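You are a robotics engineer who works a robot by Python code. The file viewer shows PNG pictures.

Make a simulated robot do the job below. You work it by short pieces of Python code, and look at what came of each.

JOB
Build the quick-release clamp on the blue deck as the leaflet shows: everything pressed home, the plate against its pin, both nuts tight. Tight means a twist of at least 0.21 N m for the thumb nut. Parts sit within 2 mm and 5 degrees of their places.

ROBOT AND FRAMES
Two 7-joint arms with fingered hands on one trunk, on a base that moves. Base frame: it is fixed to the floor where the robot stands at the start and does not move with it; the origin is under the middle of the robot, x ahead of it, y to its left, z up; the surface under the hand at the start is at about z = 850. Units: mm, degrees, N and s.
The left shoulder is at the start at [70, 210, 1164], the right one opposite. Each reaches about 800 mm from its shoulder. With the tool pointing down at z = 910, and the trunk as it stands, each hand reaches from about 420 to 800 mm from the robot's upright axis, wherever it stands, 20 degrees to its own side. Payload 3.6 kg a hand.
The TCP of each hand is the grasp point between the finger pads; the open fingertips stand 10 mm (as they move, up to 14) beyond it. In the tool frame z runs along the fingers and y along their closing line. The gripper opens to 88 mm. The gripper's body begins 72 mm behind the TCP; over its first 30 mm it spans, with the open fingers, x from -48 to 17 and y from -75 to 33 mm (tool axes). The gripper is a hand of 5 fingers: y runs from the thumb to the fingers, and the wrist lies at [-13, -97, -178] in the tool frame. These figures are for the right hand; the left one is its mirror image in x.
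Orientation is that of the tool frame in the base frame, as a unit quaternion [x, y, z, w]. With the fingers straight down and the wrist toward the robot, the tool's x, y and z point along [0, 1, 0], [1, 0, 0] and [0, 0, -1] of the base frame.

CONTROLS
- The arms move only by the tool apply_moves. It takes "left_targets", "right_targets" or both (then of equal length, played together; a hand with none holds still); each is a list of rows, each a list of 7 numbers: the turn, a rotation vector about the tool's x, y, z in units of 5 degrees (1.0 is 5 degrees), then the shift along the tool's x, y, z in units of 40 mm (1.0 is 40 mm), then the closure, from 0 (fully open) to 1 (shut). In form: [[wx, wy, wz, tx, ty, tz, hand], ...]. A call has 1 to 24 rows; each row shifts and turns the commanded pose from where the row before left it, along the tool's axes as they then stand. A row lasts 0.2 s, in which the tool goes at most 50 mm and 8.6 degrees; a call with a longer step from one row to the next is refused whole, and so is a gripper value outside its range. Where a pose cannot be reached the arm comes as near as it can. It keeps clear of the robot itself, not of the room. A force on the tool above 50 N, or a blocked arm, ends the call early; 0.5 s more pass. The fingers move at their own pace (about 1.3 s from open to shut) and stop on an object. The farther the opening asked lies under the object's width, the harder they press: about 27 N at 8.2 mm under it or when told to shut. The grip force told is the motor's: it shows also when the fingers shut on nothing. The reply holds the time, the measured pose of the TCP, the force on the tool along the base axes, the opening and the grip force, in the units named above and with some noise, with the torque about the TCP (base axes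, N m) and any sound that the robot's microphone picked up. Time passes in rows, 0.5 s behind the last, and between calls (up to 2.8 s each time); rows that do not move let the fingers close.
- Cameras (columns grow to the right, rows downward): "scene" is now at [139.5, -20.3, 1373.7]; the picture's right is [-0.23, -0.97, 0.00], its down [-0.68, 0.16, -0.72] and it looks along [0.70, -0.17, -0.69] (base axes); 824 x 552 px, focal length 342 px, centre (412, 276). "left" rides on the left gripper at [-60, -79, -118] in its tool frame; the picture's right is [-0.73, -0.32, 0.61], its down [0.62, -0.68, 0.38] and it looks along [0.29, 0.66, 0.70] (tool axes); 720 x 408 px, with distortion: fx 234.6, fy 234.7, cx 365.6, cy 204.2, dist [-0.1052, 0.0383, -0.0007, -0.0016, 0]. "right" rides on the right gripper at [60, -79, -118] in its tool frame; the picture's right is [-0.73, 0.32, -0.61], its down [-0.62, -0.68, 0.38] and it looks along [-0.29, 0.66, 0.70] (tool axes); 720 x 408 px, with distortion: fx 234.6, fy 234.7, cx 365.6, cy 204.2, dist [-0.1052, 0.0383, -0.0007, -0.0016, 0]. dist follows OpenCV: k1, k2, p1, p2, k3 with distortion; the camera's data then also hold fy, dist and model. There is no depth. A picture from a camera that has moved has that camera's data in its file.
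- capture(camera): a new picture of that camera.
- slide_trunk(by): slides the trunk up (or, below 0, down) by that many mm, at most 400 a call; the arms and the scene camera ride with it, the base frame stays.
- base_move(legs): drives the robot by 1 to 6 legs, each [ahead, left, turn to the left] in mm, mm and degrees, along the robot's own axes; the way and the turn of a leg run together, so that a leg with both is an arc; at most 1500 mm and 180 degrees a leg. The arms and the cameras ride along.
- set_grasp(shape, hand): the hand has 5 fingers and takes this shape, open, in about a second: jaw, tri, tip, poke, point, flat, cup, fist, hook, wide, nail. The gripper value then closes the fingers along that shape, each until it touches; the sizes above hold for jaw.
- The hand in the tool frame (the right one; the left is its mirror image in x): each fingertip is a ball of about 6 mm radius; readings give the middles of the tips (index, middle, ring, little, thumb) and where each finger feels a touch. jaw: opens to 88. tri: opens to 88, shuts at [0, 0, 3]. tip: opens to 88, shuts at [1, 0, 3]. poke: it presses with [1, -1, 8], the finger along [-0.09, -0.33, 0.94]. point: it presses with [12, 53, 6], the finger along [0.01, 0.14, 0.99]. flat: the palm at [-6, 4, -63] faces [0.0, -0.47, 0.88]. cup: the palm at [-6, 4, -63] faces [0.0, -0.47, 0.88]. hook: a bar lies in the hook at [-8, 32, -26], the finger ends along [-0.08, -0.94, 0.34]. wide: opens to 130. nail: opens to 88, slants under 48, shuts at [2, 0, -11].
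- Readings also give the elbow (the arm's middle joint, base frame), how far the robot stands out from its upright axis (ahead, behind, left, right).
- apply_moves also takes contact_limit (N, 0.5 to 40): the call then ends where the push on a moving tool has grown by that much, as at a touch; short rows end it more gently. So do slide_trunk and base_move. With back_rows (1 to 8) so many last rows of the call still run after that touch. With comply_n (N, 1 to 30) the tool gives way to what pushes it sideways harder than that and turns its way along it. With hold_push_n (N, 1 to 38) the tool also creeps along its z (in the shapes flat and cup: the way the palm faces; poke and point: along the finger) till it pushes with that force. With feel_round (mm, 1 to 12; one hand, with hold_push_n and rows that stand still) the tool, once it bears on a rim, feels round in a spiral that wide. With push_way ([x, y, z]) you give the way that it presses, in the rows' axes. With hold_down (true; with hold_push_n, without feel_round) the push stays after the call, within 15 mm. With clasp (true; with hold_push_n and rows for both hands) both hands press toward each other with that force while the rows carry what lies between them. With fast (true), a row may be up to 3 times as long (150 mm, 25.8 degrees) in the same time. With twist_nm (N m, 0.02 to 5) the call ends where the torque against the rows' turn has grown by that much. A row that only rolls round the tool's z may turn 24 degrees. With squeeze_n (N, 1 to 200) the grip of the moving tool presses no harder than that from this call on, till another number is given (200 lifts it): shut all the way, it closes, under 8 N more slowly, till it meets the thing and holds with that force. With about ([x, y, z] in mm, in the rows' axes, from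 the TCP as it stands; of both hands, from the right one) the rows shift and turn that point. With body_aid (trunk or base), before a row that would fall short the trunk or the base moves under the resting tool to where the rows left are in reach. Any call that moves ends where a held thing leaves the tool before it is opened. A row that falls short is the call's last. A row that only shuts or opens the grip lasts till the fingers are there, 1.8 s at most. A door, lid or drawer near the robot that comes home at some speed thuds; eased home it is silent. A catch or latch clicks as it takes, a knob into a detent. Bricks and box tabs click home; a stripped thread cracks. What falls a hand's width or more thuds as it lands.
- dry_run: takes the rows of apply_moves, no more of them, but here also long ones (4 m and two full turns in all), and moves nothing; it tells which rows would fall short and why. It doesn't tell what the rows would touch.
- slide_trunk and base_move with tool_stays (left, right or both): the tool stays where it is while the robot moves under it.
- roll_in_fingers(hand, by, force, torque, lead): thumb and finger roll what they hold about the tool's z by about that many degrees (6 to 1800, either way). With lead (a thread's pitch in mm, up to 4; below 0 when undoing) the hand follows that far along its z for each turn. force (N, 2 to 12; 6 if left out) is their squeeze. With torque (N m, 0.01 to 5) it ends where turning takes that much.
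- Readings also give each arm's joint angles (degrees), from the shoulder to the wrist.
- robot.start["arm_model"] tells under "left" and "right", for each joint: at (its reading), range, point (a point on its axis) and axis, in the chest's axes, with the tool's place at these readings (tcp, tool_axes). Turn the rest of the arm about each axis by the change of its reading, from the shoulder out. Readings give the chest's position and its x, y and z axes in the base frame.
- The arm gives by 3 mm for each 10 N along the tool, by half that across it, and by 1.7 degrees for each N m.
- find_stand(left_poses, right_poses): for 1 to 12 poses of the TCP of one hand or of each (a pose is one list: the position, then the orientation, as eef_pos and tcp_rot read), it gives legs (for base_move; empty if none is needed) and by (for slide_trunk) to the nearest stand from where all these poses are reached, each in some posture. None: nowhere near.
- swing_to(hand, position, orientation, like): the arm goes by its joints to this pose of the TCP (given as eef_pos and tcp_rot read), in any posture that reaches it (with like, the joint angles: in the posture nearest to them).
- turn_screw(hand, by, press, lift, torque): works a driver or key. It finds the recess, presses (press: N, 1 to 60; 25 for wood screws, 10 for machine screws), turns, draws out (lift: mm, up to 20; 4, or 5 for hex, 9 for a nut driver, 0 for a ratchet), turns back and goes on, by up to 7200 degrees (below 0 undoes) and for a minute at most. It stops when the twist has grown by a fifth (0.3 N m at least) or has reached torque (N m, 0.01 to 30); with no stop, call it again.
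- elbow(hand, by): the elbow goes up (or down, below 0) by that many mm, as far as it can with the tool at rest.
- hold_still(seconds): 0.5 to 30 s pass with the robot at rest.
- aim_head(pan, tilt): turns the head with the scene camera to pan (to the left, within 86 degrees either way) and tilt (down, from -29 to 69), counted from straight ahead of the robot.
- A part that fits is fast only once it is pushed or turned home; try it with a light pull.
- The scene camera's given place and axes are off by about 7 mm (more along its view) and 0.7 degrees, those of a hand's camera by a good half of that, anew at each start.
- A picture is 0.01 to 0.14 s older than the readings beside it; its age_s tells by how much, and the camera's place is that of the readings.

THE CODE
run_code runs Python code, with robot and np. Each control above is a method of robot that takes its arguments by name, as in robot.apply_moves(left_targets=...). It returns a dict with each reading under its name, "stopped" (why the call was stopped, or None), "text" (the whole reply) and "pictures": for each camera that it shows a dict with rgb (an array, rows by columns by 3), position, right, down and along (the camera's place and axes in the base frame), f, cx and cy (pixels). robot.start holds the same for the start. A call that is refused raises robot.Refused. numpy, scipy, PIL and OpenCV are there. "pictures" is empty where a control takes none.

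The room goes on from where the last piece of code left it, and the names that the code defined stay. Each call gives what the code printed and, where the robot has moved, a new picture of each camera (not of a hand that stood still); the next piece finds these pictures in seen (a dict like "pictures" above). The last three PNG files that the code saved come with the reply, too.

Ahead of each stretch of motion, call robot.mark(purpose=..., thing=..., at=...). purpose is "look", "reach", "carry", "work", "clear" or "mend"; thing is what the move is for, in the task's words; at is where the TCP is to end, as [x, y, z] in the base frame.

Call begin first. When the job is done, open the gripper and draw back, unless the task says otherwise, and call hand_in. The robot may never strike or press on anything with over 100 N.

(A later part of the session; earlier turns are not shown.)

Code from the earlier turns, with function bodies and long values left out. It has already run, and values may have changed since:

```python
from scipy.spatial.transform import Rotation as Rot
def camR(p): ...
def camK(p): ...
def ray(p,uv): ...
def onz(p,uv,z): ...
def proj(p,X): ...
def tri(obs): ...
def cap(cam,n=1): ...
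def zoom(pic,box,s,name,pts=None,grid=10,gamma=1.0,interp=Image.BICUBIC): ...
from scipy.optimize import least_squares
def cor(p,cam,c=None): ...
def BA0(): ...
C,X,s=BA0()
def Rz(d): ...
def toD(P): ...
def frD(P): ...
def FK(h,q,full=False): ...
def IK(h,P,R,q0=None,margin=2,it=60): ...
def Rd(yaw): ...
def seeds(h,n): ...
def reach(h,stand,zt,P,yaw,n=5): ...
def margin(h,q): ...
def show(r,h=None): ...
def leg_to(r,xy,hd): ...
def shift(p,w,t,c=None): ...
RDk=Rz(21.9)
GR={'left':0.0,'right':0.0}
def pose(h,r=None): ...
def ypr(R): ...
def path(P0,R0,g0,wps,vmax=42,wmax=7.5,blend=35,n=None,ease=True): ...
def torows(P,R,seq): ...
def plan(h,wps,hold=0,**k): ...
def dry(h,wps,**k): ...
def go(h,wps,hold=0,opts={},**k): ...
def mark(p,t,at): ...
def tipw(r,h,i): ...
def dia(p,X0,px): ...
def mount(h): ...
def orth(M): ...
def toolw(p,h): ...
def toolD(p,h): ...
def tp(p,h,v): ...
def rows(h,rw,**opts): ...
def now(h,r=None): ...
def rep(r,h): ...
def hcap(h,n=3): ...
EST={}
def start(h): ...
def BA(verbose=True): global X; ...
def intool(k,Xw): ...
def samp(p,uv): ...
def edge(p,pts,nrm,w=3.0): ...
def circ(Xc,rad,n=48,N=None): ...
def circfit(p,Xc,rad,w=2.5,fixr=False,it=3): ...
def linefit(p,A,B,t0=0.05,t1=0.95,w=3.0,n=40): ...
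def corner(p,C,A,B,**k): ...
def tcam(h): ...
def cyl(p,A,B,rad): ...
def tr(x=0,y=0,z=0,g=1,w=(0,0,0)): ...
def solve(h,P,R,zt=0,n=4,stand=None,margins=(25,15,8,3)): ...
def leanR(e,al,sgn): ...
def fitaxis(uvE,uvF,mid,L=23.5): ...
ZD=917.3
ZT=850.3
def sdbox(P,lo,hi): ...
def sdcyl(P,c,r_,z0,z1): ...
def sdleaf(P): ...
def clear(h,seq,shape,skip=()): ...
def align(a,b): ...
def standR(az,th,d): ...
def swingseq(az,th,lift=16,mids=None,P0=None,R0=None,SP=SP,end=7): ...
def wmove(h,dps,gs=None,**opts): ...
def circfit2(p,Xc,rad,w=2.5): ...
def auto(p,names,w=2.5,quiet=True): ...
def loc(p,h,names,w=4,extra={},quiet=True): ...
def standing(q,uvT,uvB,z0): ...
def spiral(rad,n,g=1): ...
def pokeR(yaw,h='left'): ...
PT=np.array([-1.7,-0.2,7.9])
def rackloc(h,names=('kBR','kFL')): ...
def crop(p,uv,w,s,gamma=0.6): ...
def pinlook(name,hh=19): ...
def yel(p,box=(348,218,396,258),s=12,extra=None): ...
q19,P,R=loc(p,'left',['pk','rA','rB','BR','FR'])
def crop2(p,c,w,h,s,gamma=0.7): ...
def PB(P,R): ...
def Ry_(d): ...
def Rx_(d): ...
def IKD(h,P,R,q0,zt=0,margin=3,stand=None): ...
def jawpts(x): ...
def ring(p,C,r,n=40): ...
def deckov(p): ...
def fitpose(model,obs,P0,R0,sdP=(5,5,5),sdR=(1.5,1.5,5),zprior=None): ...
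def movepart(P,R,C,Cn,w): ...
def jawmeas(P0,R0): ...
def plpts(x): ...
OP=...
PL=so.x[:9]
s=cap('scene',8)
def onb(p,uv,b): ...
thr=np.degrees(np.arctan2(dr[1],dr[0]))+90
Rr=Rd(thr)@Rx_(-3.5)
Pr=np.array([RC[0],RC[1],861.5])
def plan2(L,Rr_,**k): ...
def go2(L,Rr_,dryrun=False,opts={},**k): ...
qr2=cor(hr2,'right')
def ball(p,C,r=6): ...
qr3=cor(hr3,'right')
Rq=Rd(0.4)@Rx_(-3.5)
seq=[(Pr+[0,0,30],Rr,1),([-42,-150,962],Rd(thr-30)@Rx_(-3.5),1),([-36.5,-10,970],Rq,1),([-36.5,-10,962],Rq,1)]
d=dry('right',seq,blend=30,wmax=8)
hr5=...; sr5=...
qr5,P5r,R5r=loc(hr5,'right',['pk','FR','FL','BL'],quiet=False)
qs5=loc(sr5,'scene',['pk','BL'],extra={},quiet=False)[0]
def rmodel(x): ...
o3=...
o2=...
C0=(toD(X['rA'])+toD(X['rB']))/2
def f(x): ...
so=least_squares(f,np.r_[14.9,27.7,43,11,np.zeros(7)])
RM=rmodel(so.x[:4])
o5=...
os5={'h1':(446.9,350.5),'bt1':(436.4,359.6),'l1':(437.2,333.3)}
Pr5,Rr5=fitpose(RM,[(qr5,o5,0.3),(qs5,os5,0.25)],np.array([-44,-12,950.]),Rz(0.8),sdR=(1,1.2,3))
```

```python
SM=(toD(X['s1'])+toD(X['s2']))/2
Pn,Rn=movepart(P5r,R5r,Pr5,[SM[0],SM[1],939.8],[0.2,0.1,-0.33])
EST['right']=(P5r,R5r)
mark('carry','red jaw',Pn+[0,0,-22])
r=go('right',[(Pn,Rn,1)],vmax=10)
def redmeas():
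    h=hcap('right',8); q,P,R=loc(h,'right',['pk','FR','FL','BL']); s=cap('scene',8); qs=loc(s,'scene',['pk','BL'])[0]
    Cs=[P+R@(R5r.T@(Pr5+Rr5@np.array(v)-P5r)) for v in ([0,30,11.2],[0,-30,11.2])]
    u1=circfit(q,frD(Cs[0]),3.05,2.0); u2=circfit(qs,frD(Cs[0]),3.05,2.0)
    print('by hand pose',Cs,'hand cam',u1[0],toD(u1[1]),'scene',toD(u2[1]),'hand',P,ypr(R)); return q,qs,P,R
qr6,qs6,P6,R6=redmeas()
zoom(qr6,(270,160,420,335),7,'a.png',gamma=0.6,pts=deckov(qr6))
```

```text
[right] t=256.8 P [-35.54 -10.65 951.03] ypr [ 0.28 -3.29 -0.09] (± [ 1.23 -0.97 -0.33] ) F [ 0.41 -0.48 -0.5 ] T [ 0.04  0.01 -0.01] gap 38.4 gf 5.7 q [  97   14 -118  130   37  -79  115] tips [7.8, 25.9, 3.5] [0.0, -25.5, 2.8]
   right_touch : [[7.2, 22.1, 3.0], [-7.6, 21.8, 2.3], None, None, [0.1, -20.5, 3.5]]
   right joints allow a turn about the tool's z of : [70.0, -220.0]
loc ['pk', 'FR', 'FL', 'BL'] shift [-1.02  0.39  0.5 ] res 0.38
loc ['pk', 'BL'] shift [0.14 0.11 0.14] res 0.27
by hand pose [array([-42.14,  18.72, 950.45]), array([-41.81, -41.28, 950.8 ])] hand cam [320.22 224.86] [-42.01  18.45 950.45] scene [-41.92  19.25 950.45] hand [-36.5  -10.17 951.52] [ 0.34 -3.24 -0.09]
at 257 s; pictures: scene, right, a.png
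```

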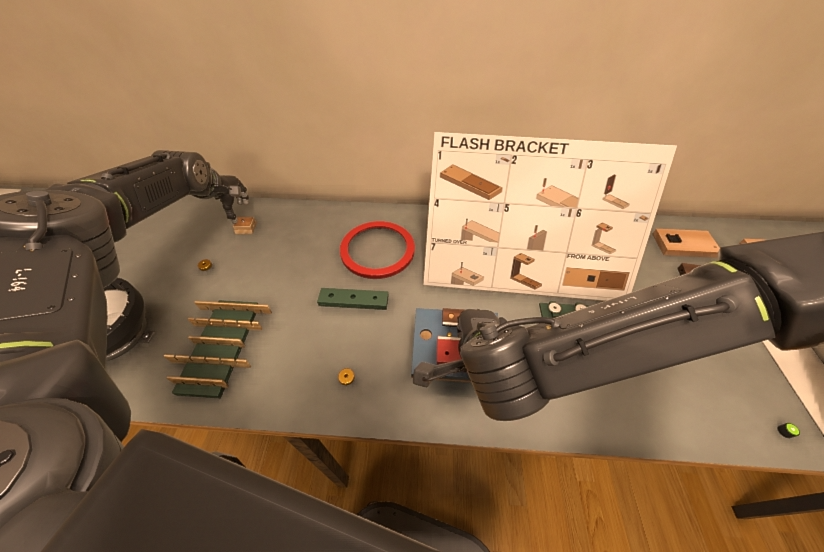

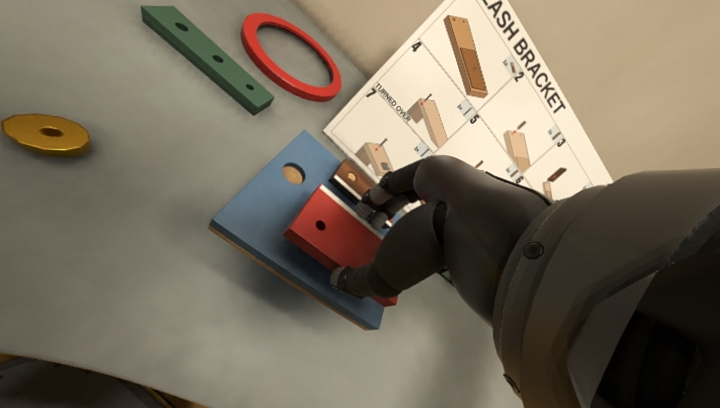

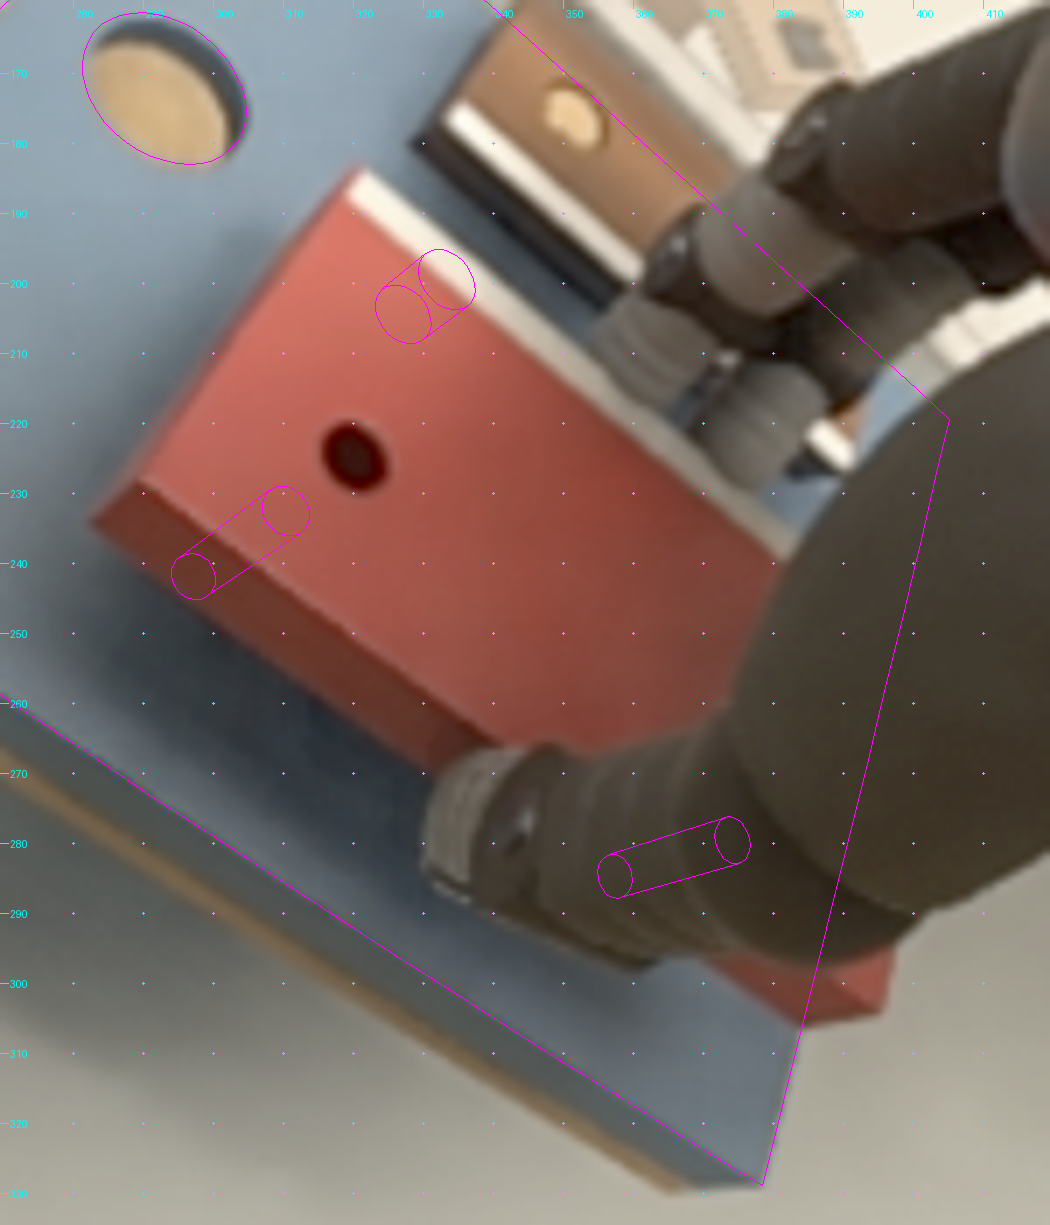

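```python
dn=[float(x) for x in R6.T@np.array([0,0,-1.])]
r=wmove('right',[[-0.75,-0.4,-0.8]])
r=rows('right',[tr()]*10,hold_push_n=2,push_way=dn)
qr7,qs7,P7,R7=redmeas()
```

```text
[right] t=257.5 P [-36.72 -11.08 950.6 ] ypr [ 0.3  -3.33 -0.13] (± [0.98 0.61 0.3 ] ) F [-0.33 -0.24  0.5 ] T [ 0.03 -0.02 -0.02] gap 38.4 gf 6.2 q [  99   13 -120  130   38  -78  117] tips [7.8, 25.9, 3.5] [0.0, -25.5, 2.8]
   right_touch : [[7.8, 21.7, 3.0], [-7.5, 21.7, 2.6], None, None, [-0.3, -22.1, 3.0]]
   right joints allow a turn about the tool's z of : [70.0, -210.0]
[right] t=259.8 P [-36.36 -10.96 945.88] ypr [ 0.31 -3.3   0.37] (± [ 0.34 -0.7  -0.38] ) F [ 0.15 -0.37 -0.2 ] T [0.01 0.02 0.  ] gap 38.1 gf 6.0 q [  99   13 -120  130   37  -77  117] tips [7.8, 25.9, 3.5] [0.0, -25.3, 2.6]
   left_mean force : [-0.2, 0.11, 0.03]
   right_mean force : [0.43, -0.22, 0.16]
   right_touch : [[8.0, 21.7, 3.1], [-7.6, 22.5, 2.9], None, None, [0.0, -20.6, 2.6]]
   right joints allow a turn about the tool's z of : [70.0, -220.0]
loc ['pk', 'FR', 'FL', 'BL'] shift [-1.26  0.54 -0.41] res 0.34
loc ['pk', 'BL'] shift [0.16 0.12 0.16] res 0.26
by hand pose [array([-43.26,  18.57, 944.62]), array([-42.89, -41.43, 944.44])] hand cam [319.45 225.35] [-43.77  18.57 944.62] scene [-41.78  18.85 944.62] hand [-37.6  -10.32 945.43] [ 0.34 -3.24  0.41]
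at 260 s; pictures: scene, right
```

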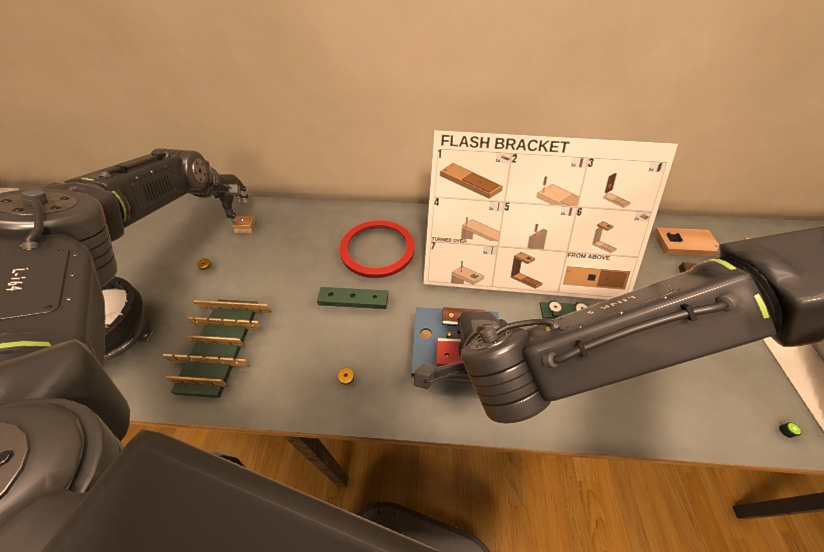

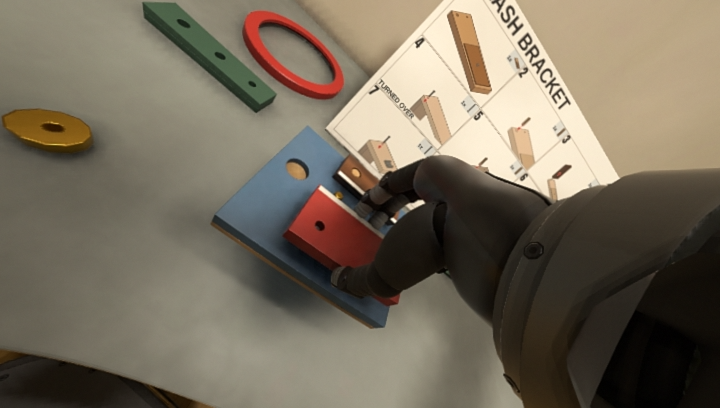

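```python
zoom(qr7,(270,160,420,335),7,'a.png',gamma=0.6,pts=deckov(qr7)+[np.array([v]) for v in o5.values()])
```

```text
at 260 s; pictures: a.png
```

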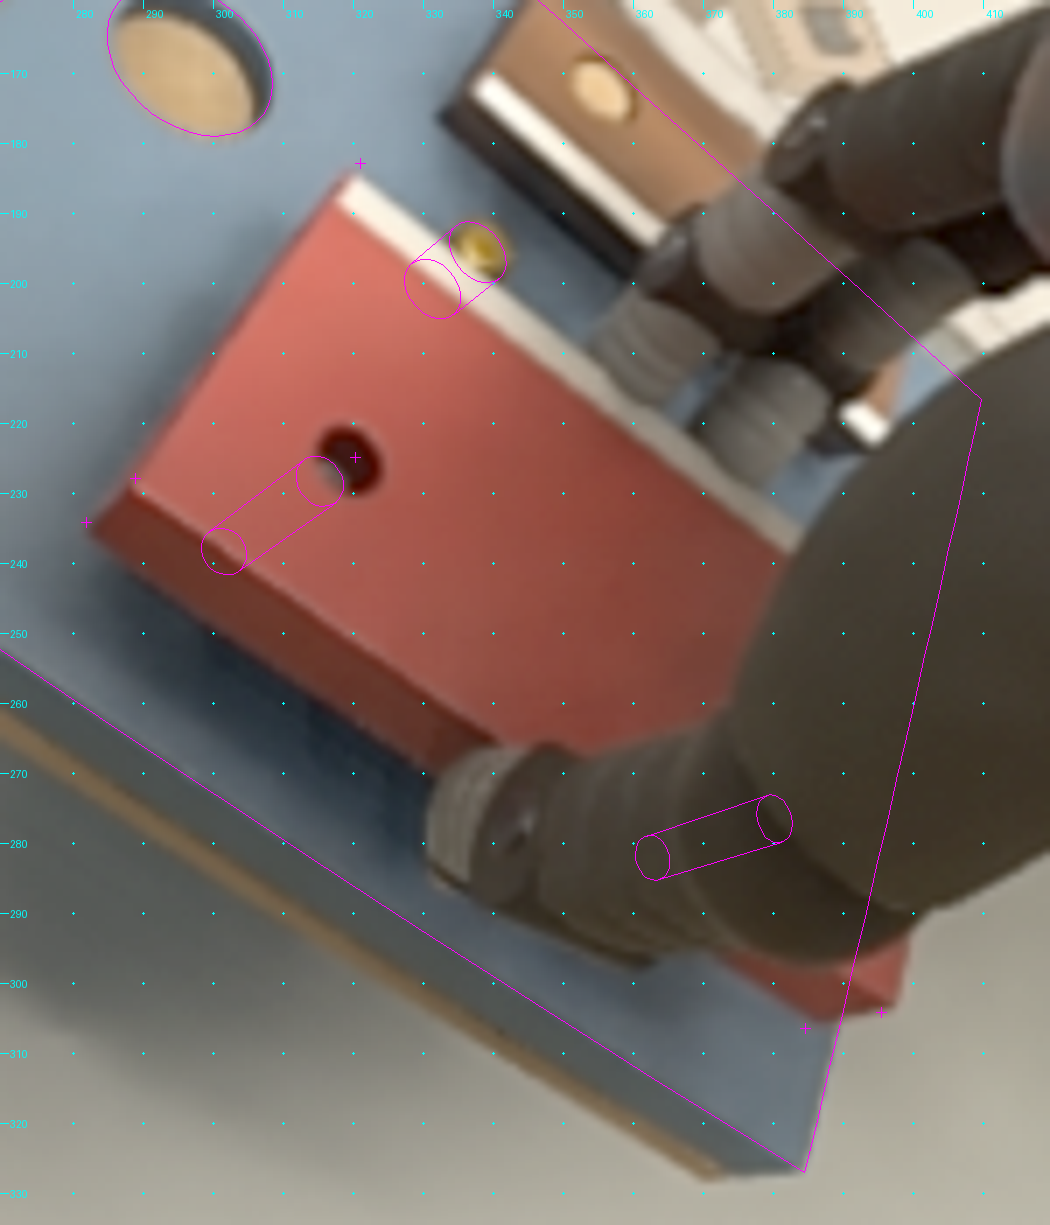

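```python
Pn,Rn=movepart(P7,R7,[-42.6,-11.6,938],[-42.6,-11.6,935],[1.5,0,0])
seq=[(Pn,Rn,1)]+[(Pn+[0,0,-3*k],Rn,1) for k in range(1,6)]
r=rows('right',torows(P7,R7,seq),contact_limit=3)
h=hcap('right',8); q,P,R=loc(h,'right',['pk','FR','FL','BL']); print(P,ypr(R))
zoom(q,(270,160,420,335),7,'a.png',gamma=0.6,pts=deckov(q)+[np.array([v]) for v in o5.values()])
```

```text
[right] t=261.8 P [-37.6  -11.77 929.55] ypr [ 0.36 -3.19  1.52] (± [ 0.26 -0.63  1.05] ) F [ 0.09  0.58 -0.7 ] T [-0.03  0.02  0.03] gap 38.8 gf 5.9 q [  98   13 -123  129   34  -75  120] tips [8.2, 26.9, 3.5] [0.0, -25.3, 2.6]
STOPPED: stopped in row 6 (right hand): the force on the tool changed by as much as was asked; the commanded pose now lies on the row's line, as far along as the tool got
   right_touch : [[7.7, 21.4, 2.7], [-7.1, 21.9, 3.3], None, None, [0.0, -20.9, 2.7]]
   right joints allow a turn about the tool's z of : [70.0, -230.0]
loc ['pk', 'FR', 'FL', 'BL'] shift [-0.49  0.66 -0.07] res 0.34
[-38.07 -11.03 929.45] [ 0.35 -3.2   1.59]
at 262 s; pictures: scene, right, a.png
```

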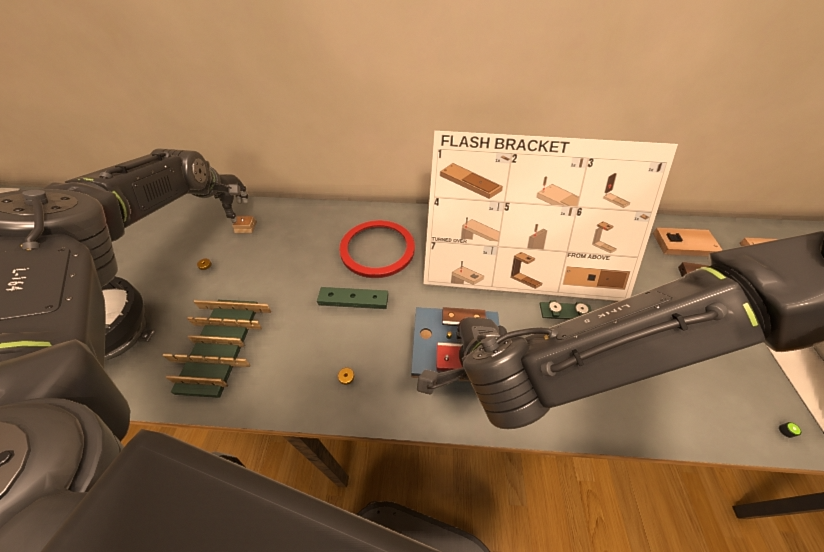

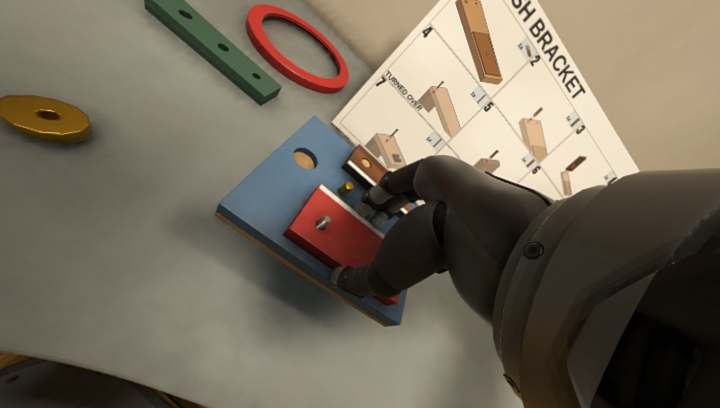

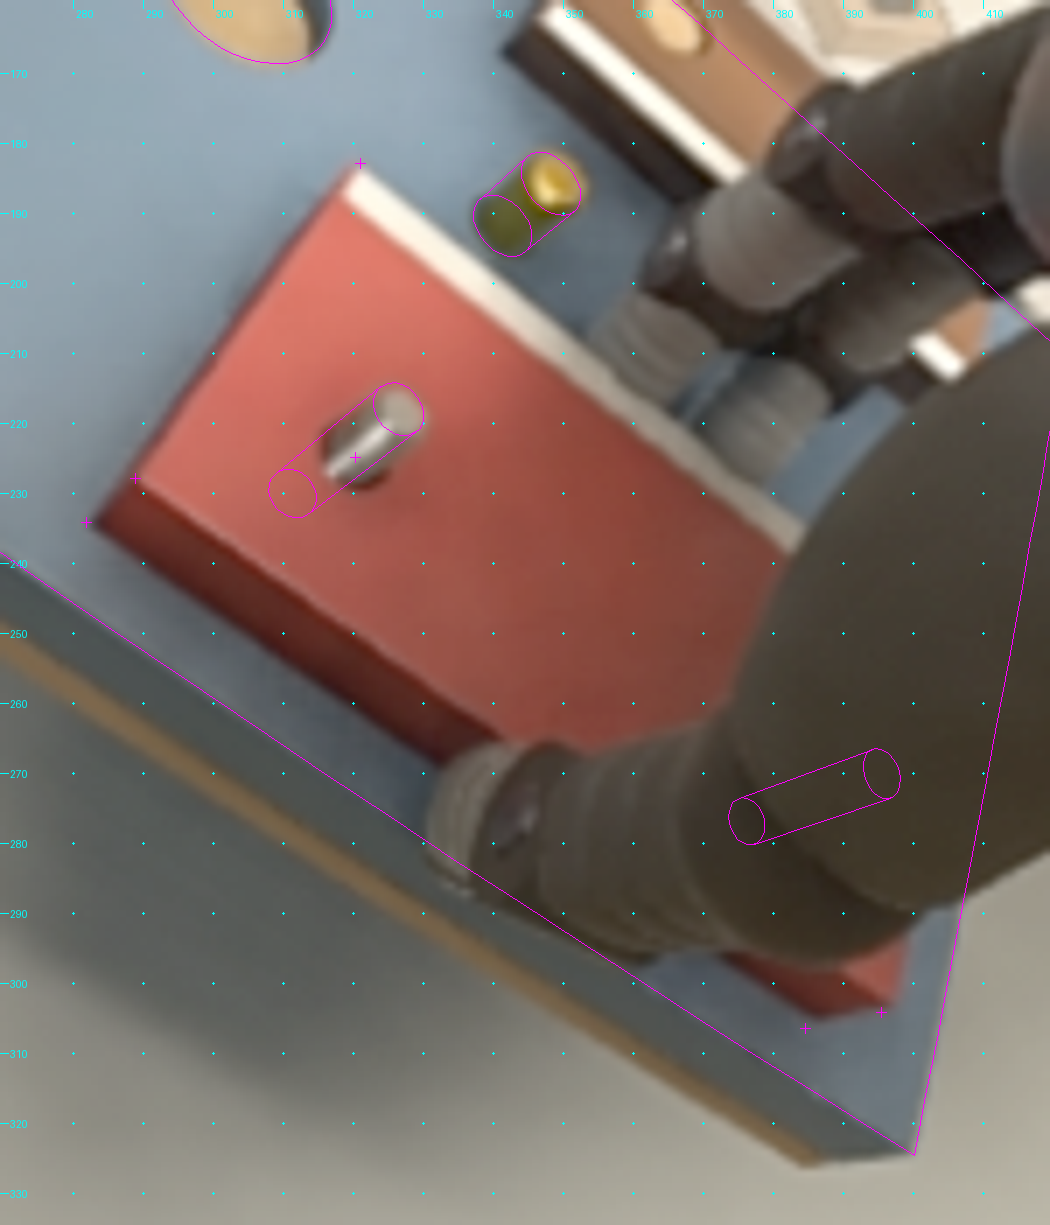

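```python
qs=cor(s,'scene'); zoom(qs,(425,270,500,335),14,'a.png',gamma=0.6)
zoom(q19,(270,170,400,310),7,'b.png',gamma=0.5)
print(toD(np.array(s['position'])))
```

```text
[-285.16   51.26 1428.2 ]
at 262 s; pictures: a.png, b.png
```

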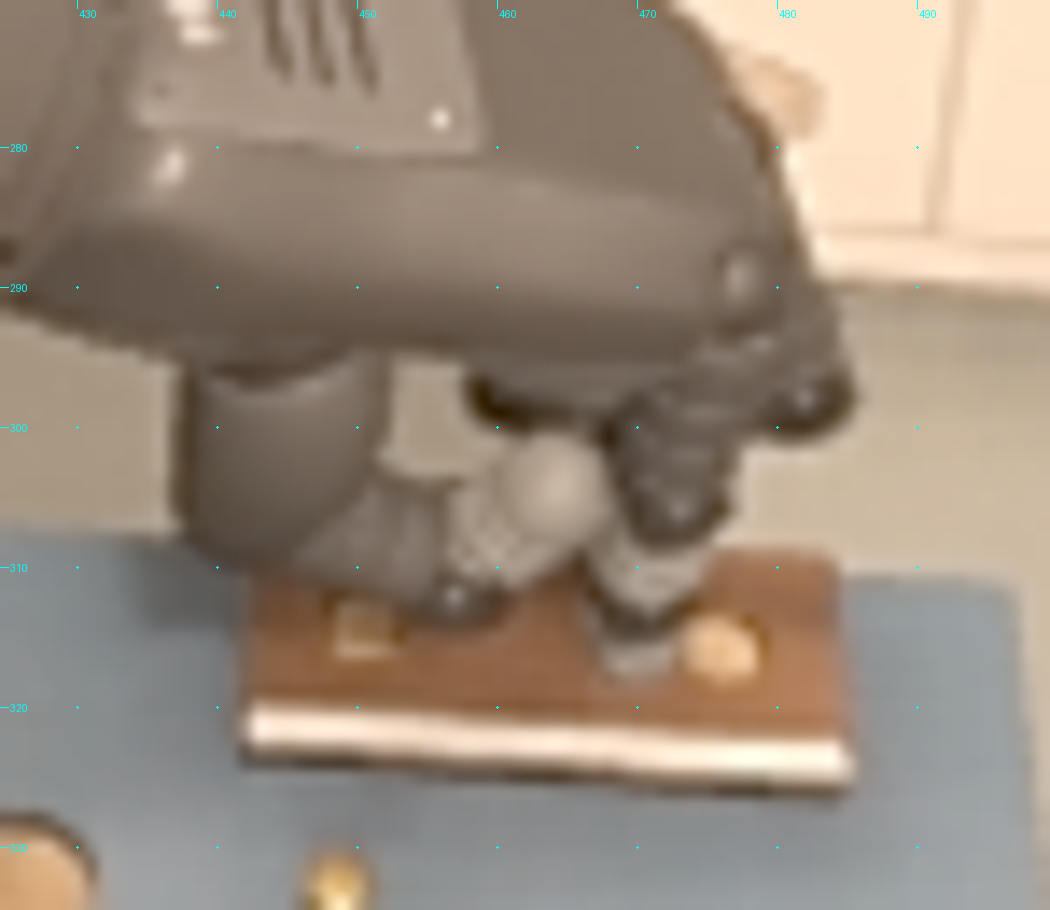

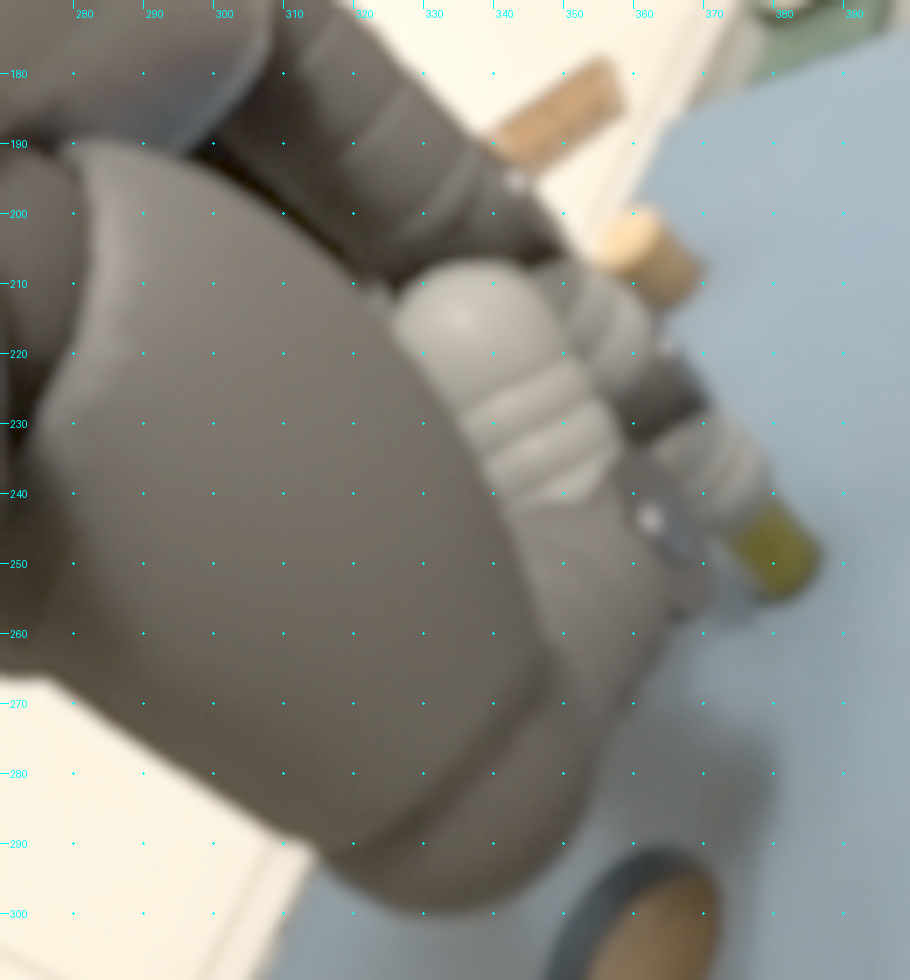

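```python
Pk_,Rk_=np.array([39.2,-21.78,936.27]),pokeR(-80)
TCl=tcam('left')
for n,ul,us,rp in [('MP',(332,279),(443,304.5),22),('IP',(358,250),(457,310.5),13),('tip',(338,218),(463.7,304),12),('index',(371.5,238),(470,315),9)]:
    o1=np.array(TCl['position']); d1=ray(TCl,ul); o2=Rk_.T@(toD(np.array(qs['position']))-Pk_); d2=Rk_.T@RDk@ray(qs,us)
    t=np.linalg.lstsq(np.c_[d1,-d2],o2-o1,rcond=None)[0]; C=o1+t[0]*d1; print(n,C,'miss',np.linalg.norm(C-o2-t[1]*d2),'r',rp*t[0]/235,'lowest over press point',(Rk_@(C-PT))[2]-rp*t[0]/235, 'offset',(Rk_@(C-PT))[:2])
```

```text
MP [  0.69 -36.78 -43.9 ] miss 1.2772988078074399 r 9.765177869909868 lowest over press point 26.632482515814054 offset [-2.58 51.92]
IP [ -4.2  -18.65 -23.26] miss 0.45483866316586696 r 6.945912892397598 lowest over press point 16.47849143791961 offset [-4.78 27.31]
tip [ -7.32  -4.24 -36.63] miss 1.0302862501183636 r 6.297904460795796 lowest over press point 34.721129536365915 offset [-4.85 18.02]
index [-3.1  -1.3   0.15] miss 0.3570295267386778 r 5.850690509282158 lowest over press point 1.192206888485976 offset [-1.33  3.44]
at 262 s; pictures: none, as the robot has not moved
```

```python
PTr=PT*[-1,1,1]
Rkr=pokeR(80,'right'); Pq=np.array([-41,-11.6,928.5])
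Tk=Pq+[0,0,22]-Rkr@PTr
print(solve('right',Tk,Rkr,zt=55)[:2])
mark('clear','red jaw',[-38,-11,955])
r=rows('right',[tr(g=0.44),tr(g=0.43)])
seq=[([-38,-11,955],None,0.43),([-39,-12,968],Rd(40)@Rx_(-10),0.5),(Tk,Rkr,0.6)]
d=dry('right',seq,blend=10,wmax=8)
if 'every row' in d['text']:
    mark('reach','red jaw',Tk)
    r=go('right',seq,blend=10,wmax=8)
    r=robot.set_grasp(shape='poke',hand='right'); GR['right']=0; rep(r,'right'); print(toD(r['right_elbow']))
```

```text
(25, array([ 77.43,  40.36, -99.11, 111.88, 116.98, -31.04, -46.11]))
[right] t=263.5 P [-38.28 -10.94 929.62] ypr [ 0.21 -3.28  1.48] (± [-0.51 -0.53  0.38] ) F [ 0.32 -0.52 -1.4 ] T [-0.04  0.03 -0.02] gap 51.2 gf 0.0 q [  98   13 -123  129   34  -75  120] tips [7.9, 31.5, 4.0] [-0.7, -31.5, 2.9]
   left_mean force : [-0.16, -0.11, 0.2]
   right_mean force : [0.23, 0.0, 0.26]
   right joints allow a turn about the tool's z of : [70.0, -230.0]
12 rows
every row is in reach
right fingertips at the last pose, as now bent (base frame): [[793.0, 94.0, 966.0], [806.0, 86.0, 965.0], [794.0, 33.0, 999.0], [800.0, 26.0, 1003.0], [768.0, 40.0, 945.0]]
[right] t=266.4 P [-38.19 -14.68 957.32] ypr [ 79.07 -19.38   5.36] (± [0.24 0.31 0.58] ) F [ 0.06 -0.41 -0.3 ] T [ 0.01  0.02 -0.04] gap 35.4 gf 0.0 q [ 102   31 -131  112   -1   17   82] tips [7.5, 24.4, 4.4] [0.5, -25.0, 2.6]
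   right joints allow a turn about the tool's z of : [220.0, -360.0]
[right] t=268.0 P [-37.98 -14.47 957.43] ypr [ 79.03 -19.37   5.27] (± [0.28 0.31 0.57] ) F [0.07 0.35 0.4 ] T [-0.02 -0.01  0.01] gap 0.0 gf 0.0 q [ 102   31 -131  112   -1   16   82] tips [0.9, 5.8, 3.6] [9.3, 1.9, -32.1]
[-169.78 -366.88 1264.  ]
at 268 s; pictures: scene, right
```

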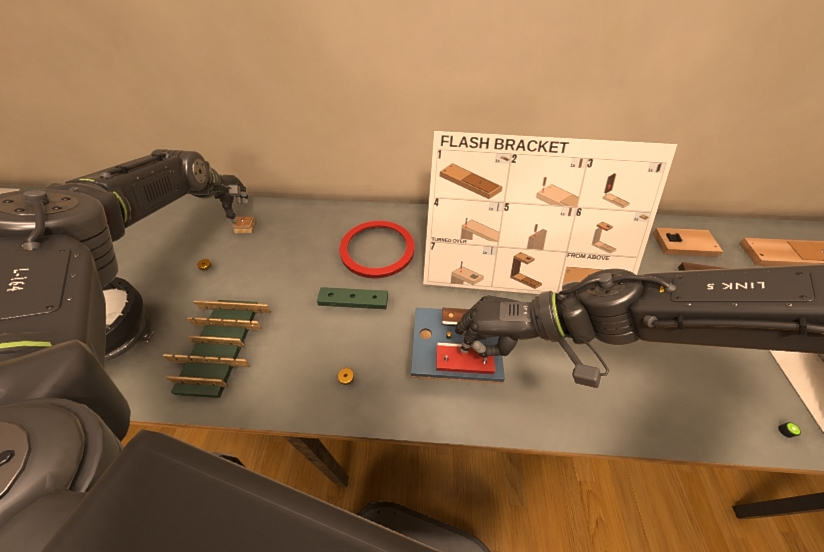

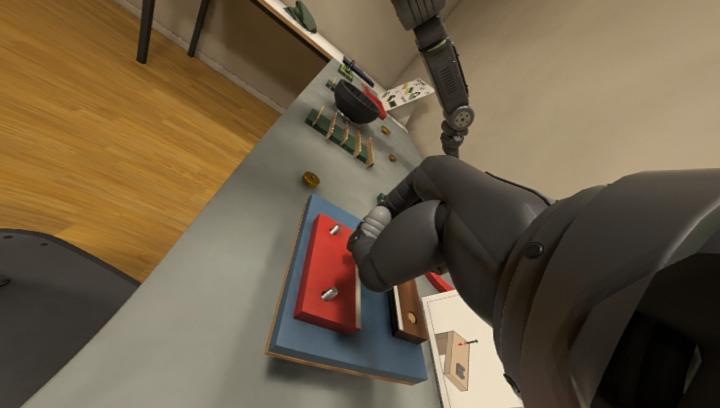

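```python
hch=hcap('right',8)
mark('work','red jaw',Pq-Rkr@PTr)
r=go('right',[(Pq+[0,0,2.0]-Rkr@PTr,Rkr,0)],vmax=12)
r=rows('right',[tr(g=0)]*8,hold_push_n=28)
qch,P,R=loc(hch,'right',['FR','FL','BR'],quiet=False)
zoom(qch,(260,270,440,390),7,'a.png',gamma=0.6,pts=deckov(qch))
```

```text
[right] t=269.1 P [-39.17 -14.78 937.92] ypr [ 79.04 -19.36   5.28] (± [-0.48  0.37 -0.62] ) F [ 0.59  0.13 -0.8 ] T [ 0.04  0.04 -0.01] gap 0.0 gf 0.1 q [  98   31 -130  111   -1   16   80] tips [2.8, 0.7, 2.5] [5.6, -3.1, -34.6]
   right joints allow a turn about the tool's z of : [220.0, -360.0]
[right] t=270.8 P [-39.95 -15.05 936.2 ] ypr [ 79.23 -19.8    5.62] (± [ 0.5  -0.68  0.6 ] ) F [-2.86 -1.47 26.9 ] T [0.17 0.03 0.04] gap 0.0 gf 0.2 q [  98   31 -130  109   -1   17   80] tips [2.8, 0.7, 2.5] [5.6, -3.1, -34.6]
   left_mean force : [-0.09, -0.03, -0.2]
   right_mean force : [-2.6, -0.72, 21.52]
   right_touch : [[0.3, 4.0, 8.1], None, None, None, None]
   right joints allow a turn about the tool's z of : [220.0, -280.0]
FR [2.34 1.12]
FL [0.87 0.68]
BR [1.08 0.22]
loc ['FR', 'FL', 'BR'] shift [-0.84 -0.13 -0.09] res 0.04
at 271 s; pictures: scene, right, a.png
```

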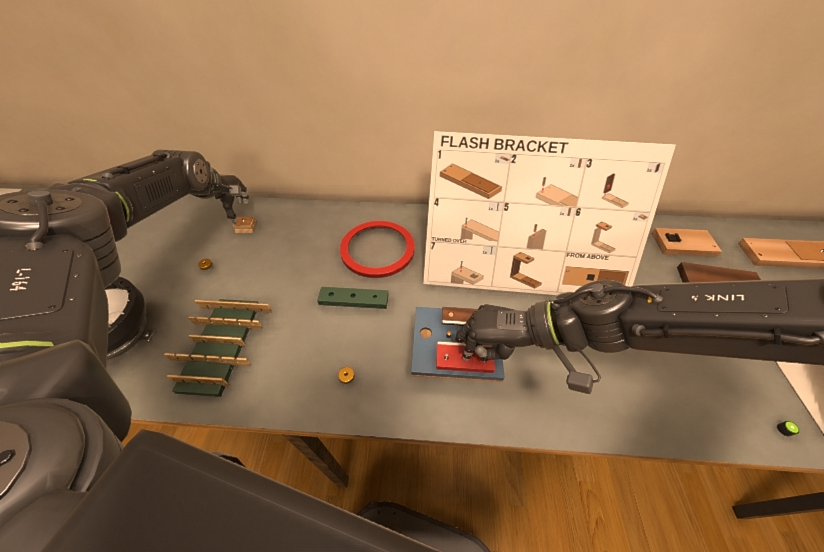

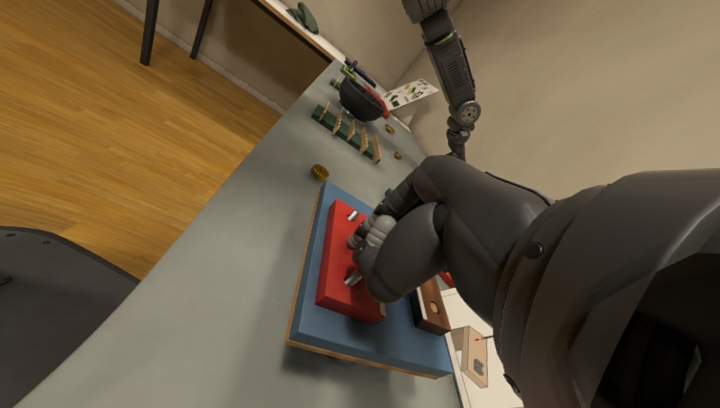

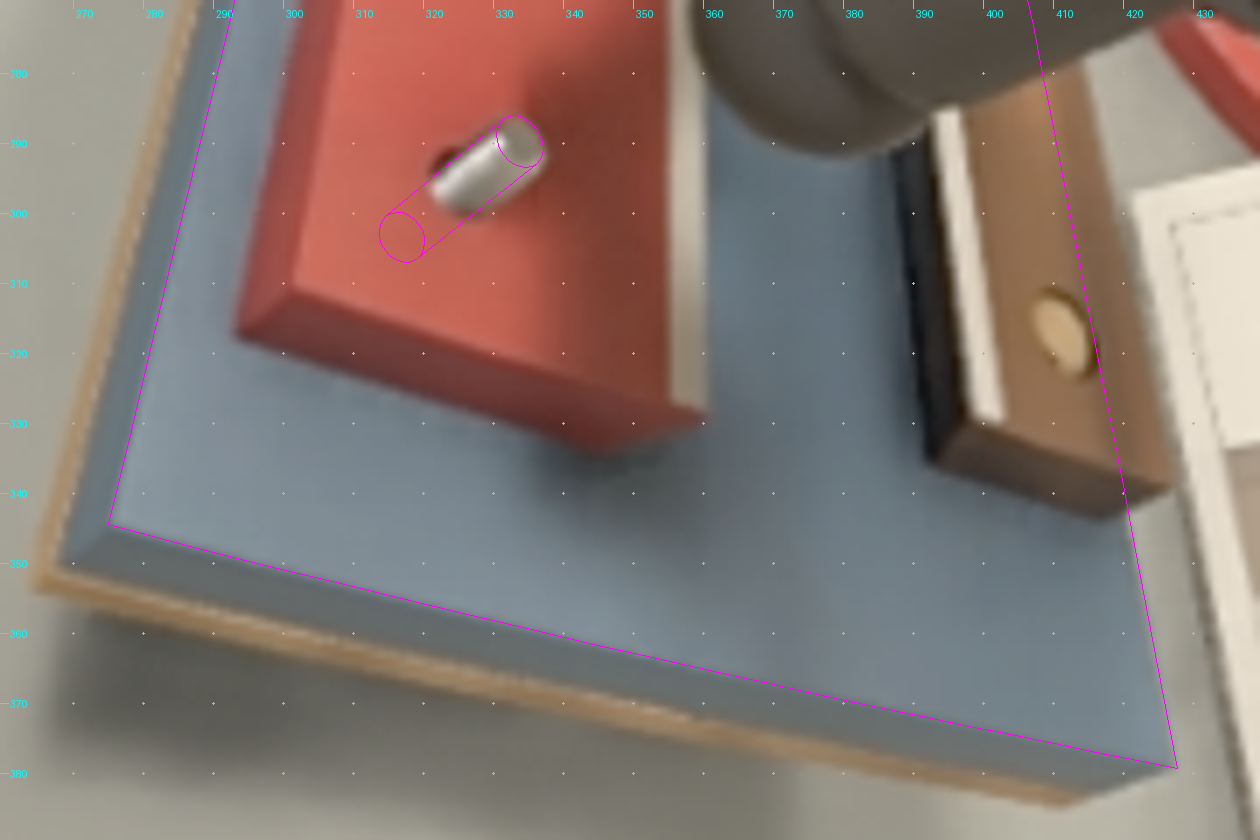

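```python
for n,uv,z in [('red bot lip',(345.3,335),ZD),('red top lip',(361,328.2),ZD+11.2),('red back bot',(292.5,317.5),ZD),('red back top',(301.3,310.3),ZD+11.2),('brown bot lip',(391.7,335.3),ZD),('brown top lip',(397.7,328.3),ZD+12),('brown back bot',(417.3,344),ZD),('brown back top',(427,339),ZD+12)]: print(n,toD(onz(qch,uv,z)))
hp1=hcap('left',8); qp1=cor(hp1,'left'); M=plpts(PL)
zoom(qp1,(360,210,460,310),11,'a.png',gamma=0.7,pts=[proj(qp1,frD(v)) for v in M.values()])
print(toolD(hp1,'left')[0])
```

```text
red bot lip [-18.27 -56.78 917.3 ]
red top lip [-13.56 -55.02 928.5 ]
red back bot [-57.4  -56.32 917.3 ]
red back top [-57.37 -56.37 928.5 ]
brown bot lip [ 25.57 -46.46 917.3 ]
brown top lip [ 20.62 -46.67 929.3 ]
brown back bot [ 54.79 -47.03 917.3 ]
brown back top [ 53.43 -47.43 929.3 ]
[308.33 508.3  905.26]
at 271 s; pictures: a.png
```

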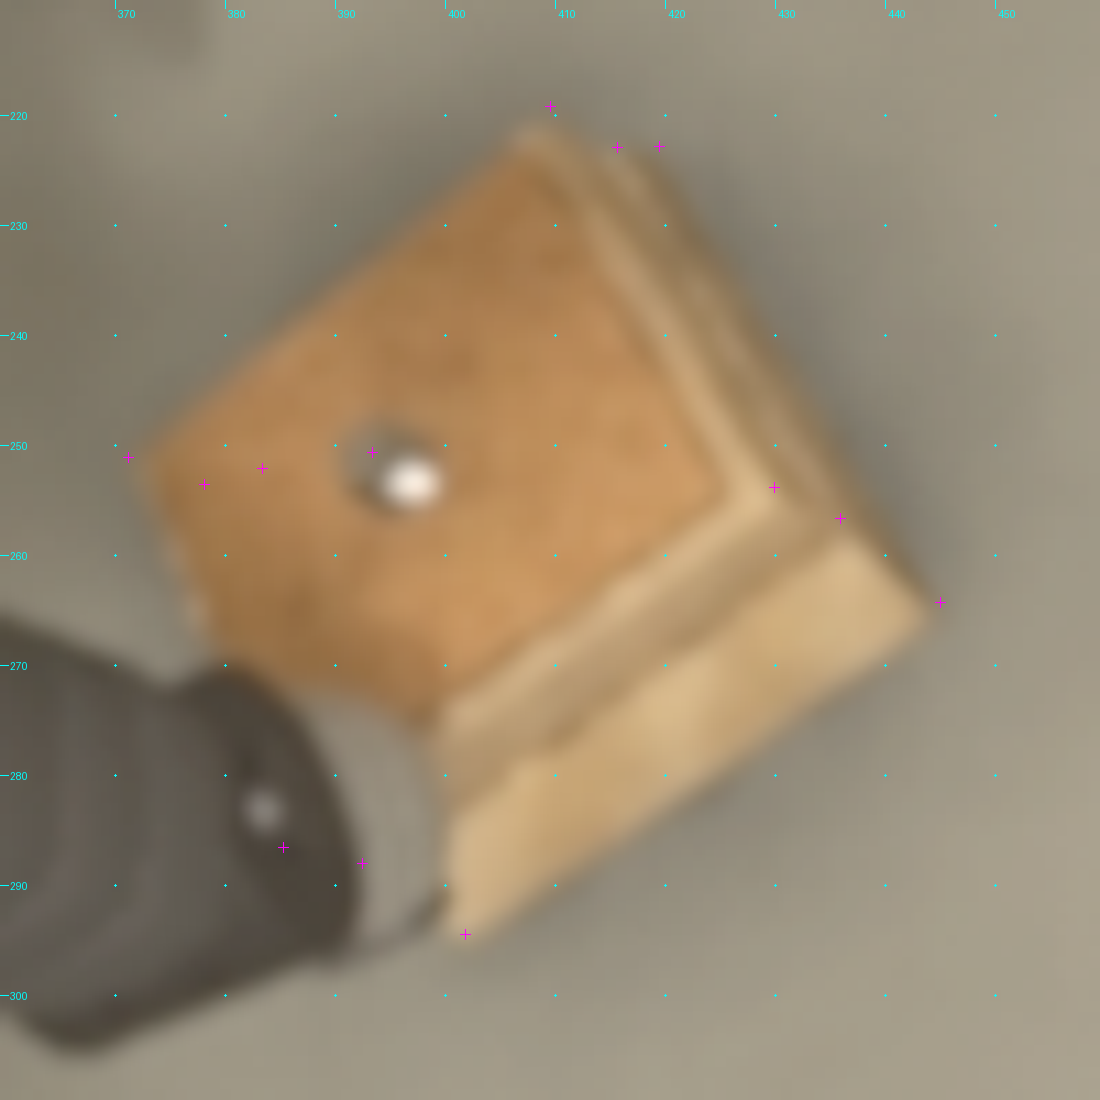

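```python
OP=OP[:4]+[(qp1,{'tpm':(408,219.7),'tmm':(430.3,255.2),'nmm':(436.3,258),'bmm':(445,266),'bmp':(401.5,296.5),'tpp':(371,251.7),'s':(393.8,251.6),'bpm':(418.3,223.3)})]
def f(x):
    M=plpts(x[:9]); sh=np.r_[x[9:],0,0]
    return np.r_[np.concatenate([(proj(p,frD(M[k]))[0]-uv+sh[2*i:2*i+2]) for i,(p,o) in enumerate(OP) for k,uv in o.items()]),x[9:]*0.5]
so=least_squares(f,np.r_[PL,np.zeros(8)],loss='soft_l1',f_scale=0.5); print(so.x,np.abs(so.fun).max()); PL=so.x[:9]
Rl=Rd(PL[2])@Ry_(4)@Rx_(-2); Pl=np.array([PL[0],PL[1],868.3])+Rz(PL[2])@[0,-7,0]
P,R=now('right'); EST['right']=(P+[0,0,-10],R); EST['left']=toolD(hp1,'left')
Pw_=np.array([3,-205,950.])
L=[(Pl+[0,0,25],Rl,0.46),(Pl,Rl,0.48)]
Rw=[(P+[0,0,30],None,0),([-25,-90,975],None,0),(Pw_,pokeR(85,'right'),0)]
d,sl,sr=go2(L,Rw,dryrun=True,blend=25,vmax=36)
if 'every row' in d['text']:
    mark('reach','plate',Pl)
    r=go2(L,Rw,blend=25,vmax=36)
    hp2=hcap('left',8); qp2=cor(hp2,'left'); M=plpts(PL)
    zoom(qp2,(320,185,430,300),10,'a.png',gamma=0.6,pts=[proj(qp2,frD(v)) for v in M.values()]); print(Pl,hp2['tips'])
```

```text
[307.41 509.4    5.18  42.57  33.42  42.29   9.82  19.13  24.67   0.25   0.1    1.62   0.4    0.69  -0.27  -0.42  -0.31] 1.2778661638208177
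8 every row is in reach
left fingertips at the last pose, as now bent (base frame): [[1328.0, 399.0, 865.0], [1331.0, 413.0, 867.0], [1297.0, 434.0, 915.0], [1299.0, 443.0, 922.0], [1269.0, 424.0, 864.0]]
right fingertips at the last pose, as now bent (base frame): [[750.0, -125.0, 948.0], [755.0, -146.0, 986.0], [764.0, -157.0, 990.0], [772.0, -164.0, 995.0], [742.0, -139.0, 983.0]]
[left] t=273.0 P [309.74 502.79 867.32] ypr [ 5.29 -1.92  4.13] (± [-0.36 -0.96  0.78] ) F [ 0.24 -0.87 -0.5 ] T [-0.03  0.01  0.01] gap 45.7 gf 0.2 q [ 70  56 -98  36 100 -28  -1] tips [-7.1, 29.4, 4.4] [-0.4, -29.2, 2.4]
[right] t=273.0 P [   2.75 -206.18  951.  ] ypr [ 83.79 -19.17   5.48] (± [-0.48  0.07 -0.5 ] ) F [0.41 0.59 0.9 ] T [ 0.01 -0.01  0.03] gap 0.0 gf 0.0 q [  98   47 -128   86  -14   56   78] tips [2.8, 0.7, 2.5] [5.6, -3.1, -34.6]
   left joints allow a turn about the tool's z of : [0.0, 0.0]
   right joints allow a turn about the tool's z of : [50.0, -40.0]
[308.04 502.43 868.3 ] [[ -7.1  29.4   4.4]
 [  6.9  28.8   3.1]
 [ 20.7  -6.7 -46.8]
 [ 30.1  -8.  -51.7]
 [ -0.4 -29.2   2.4]]
at 273 s; pictures: scene, right, left, a.png
```

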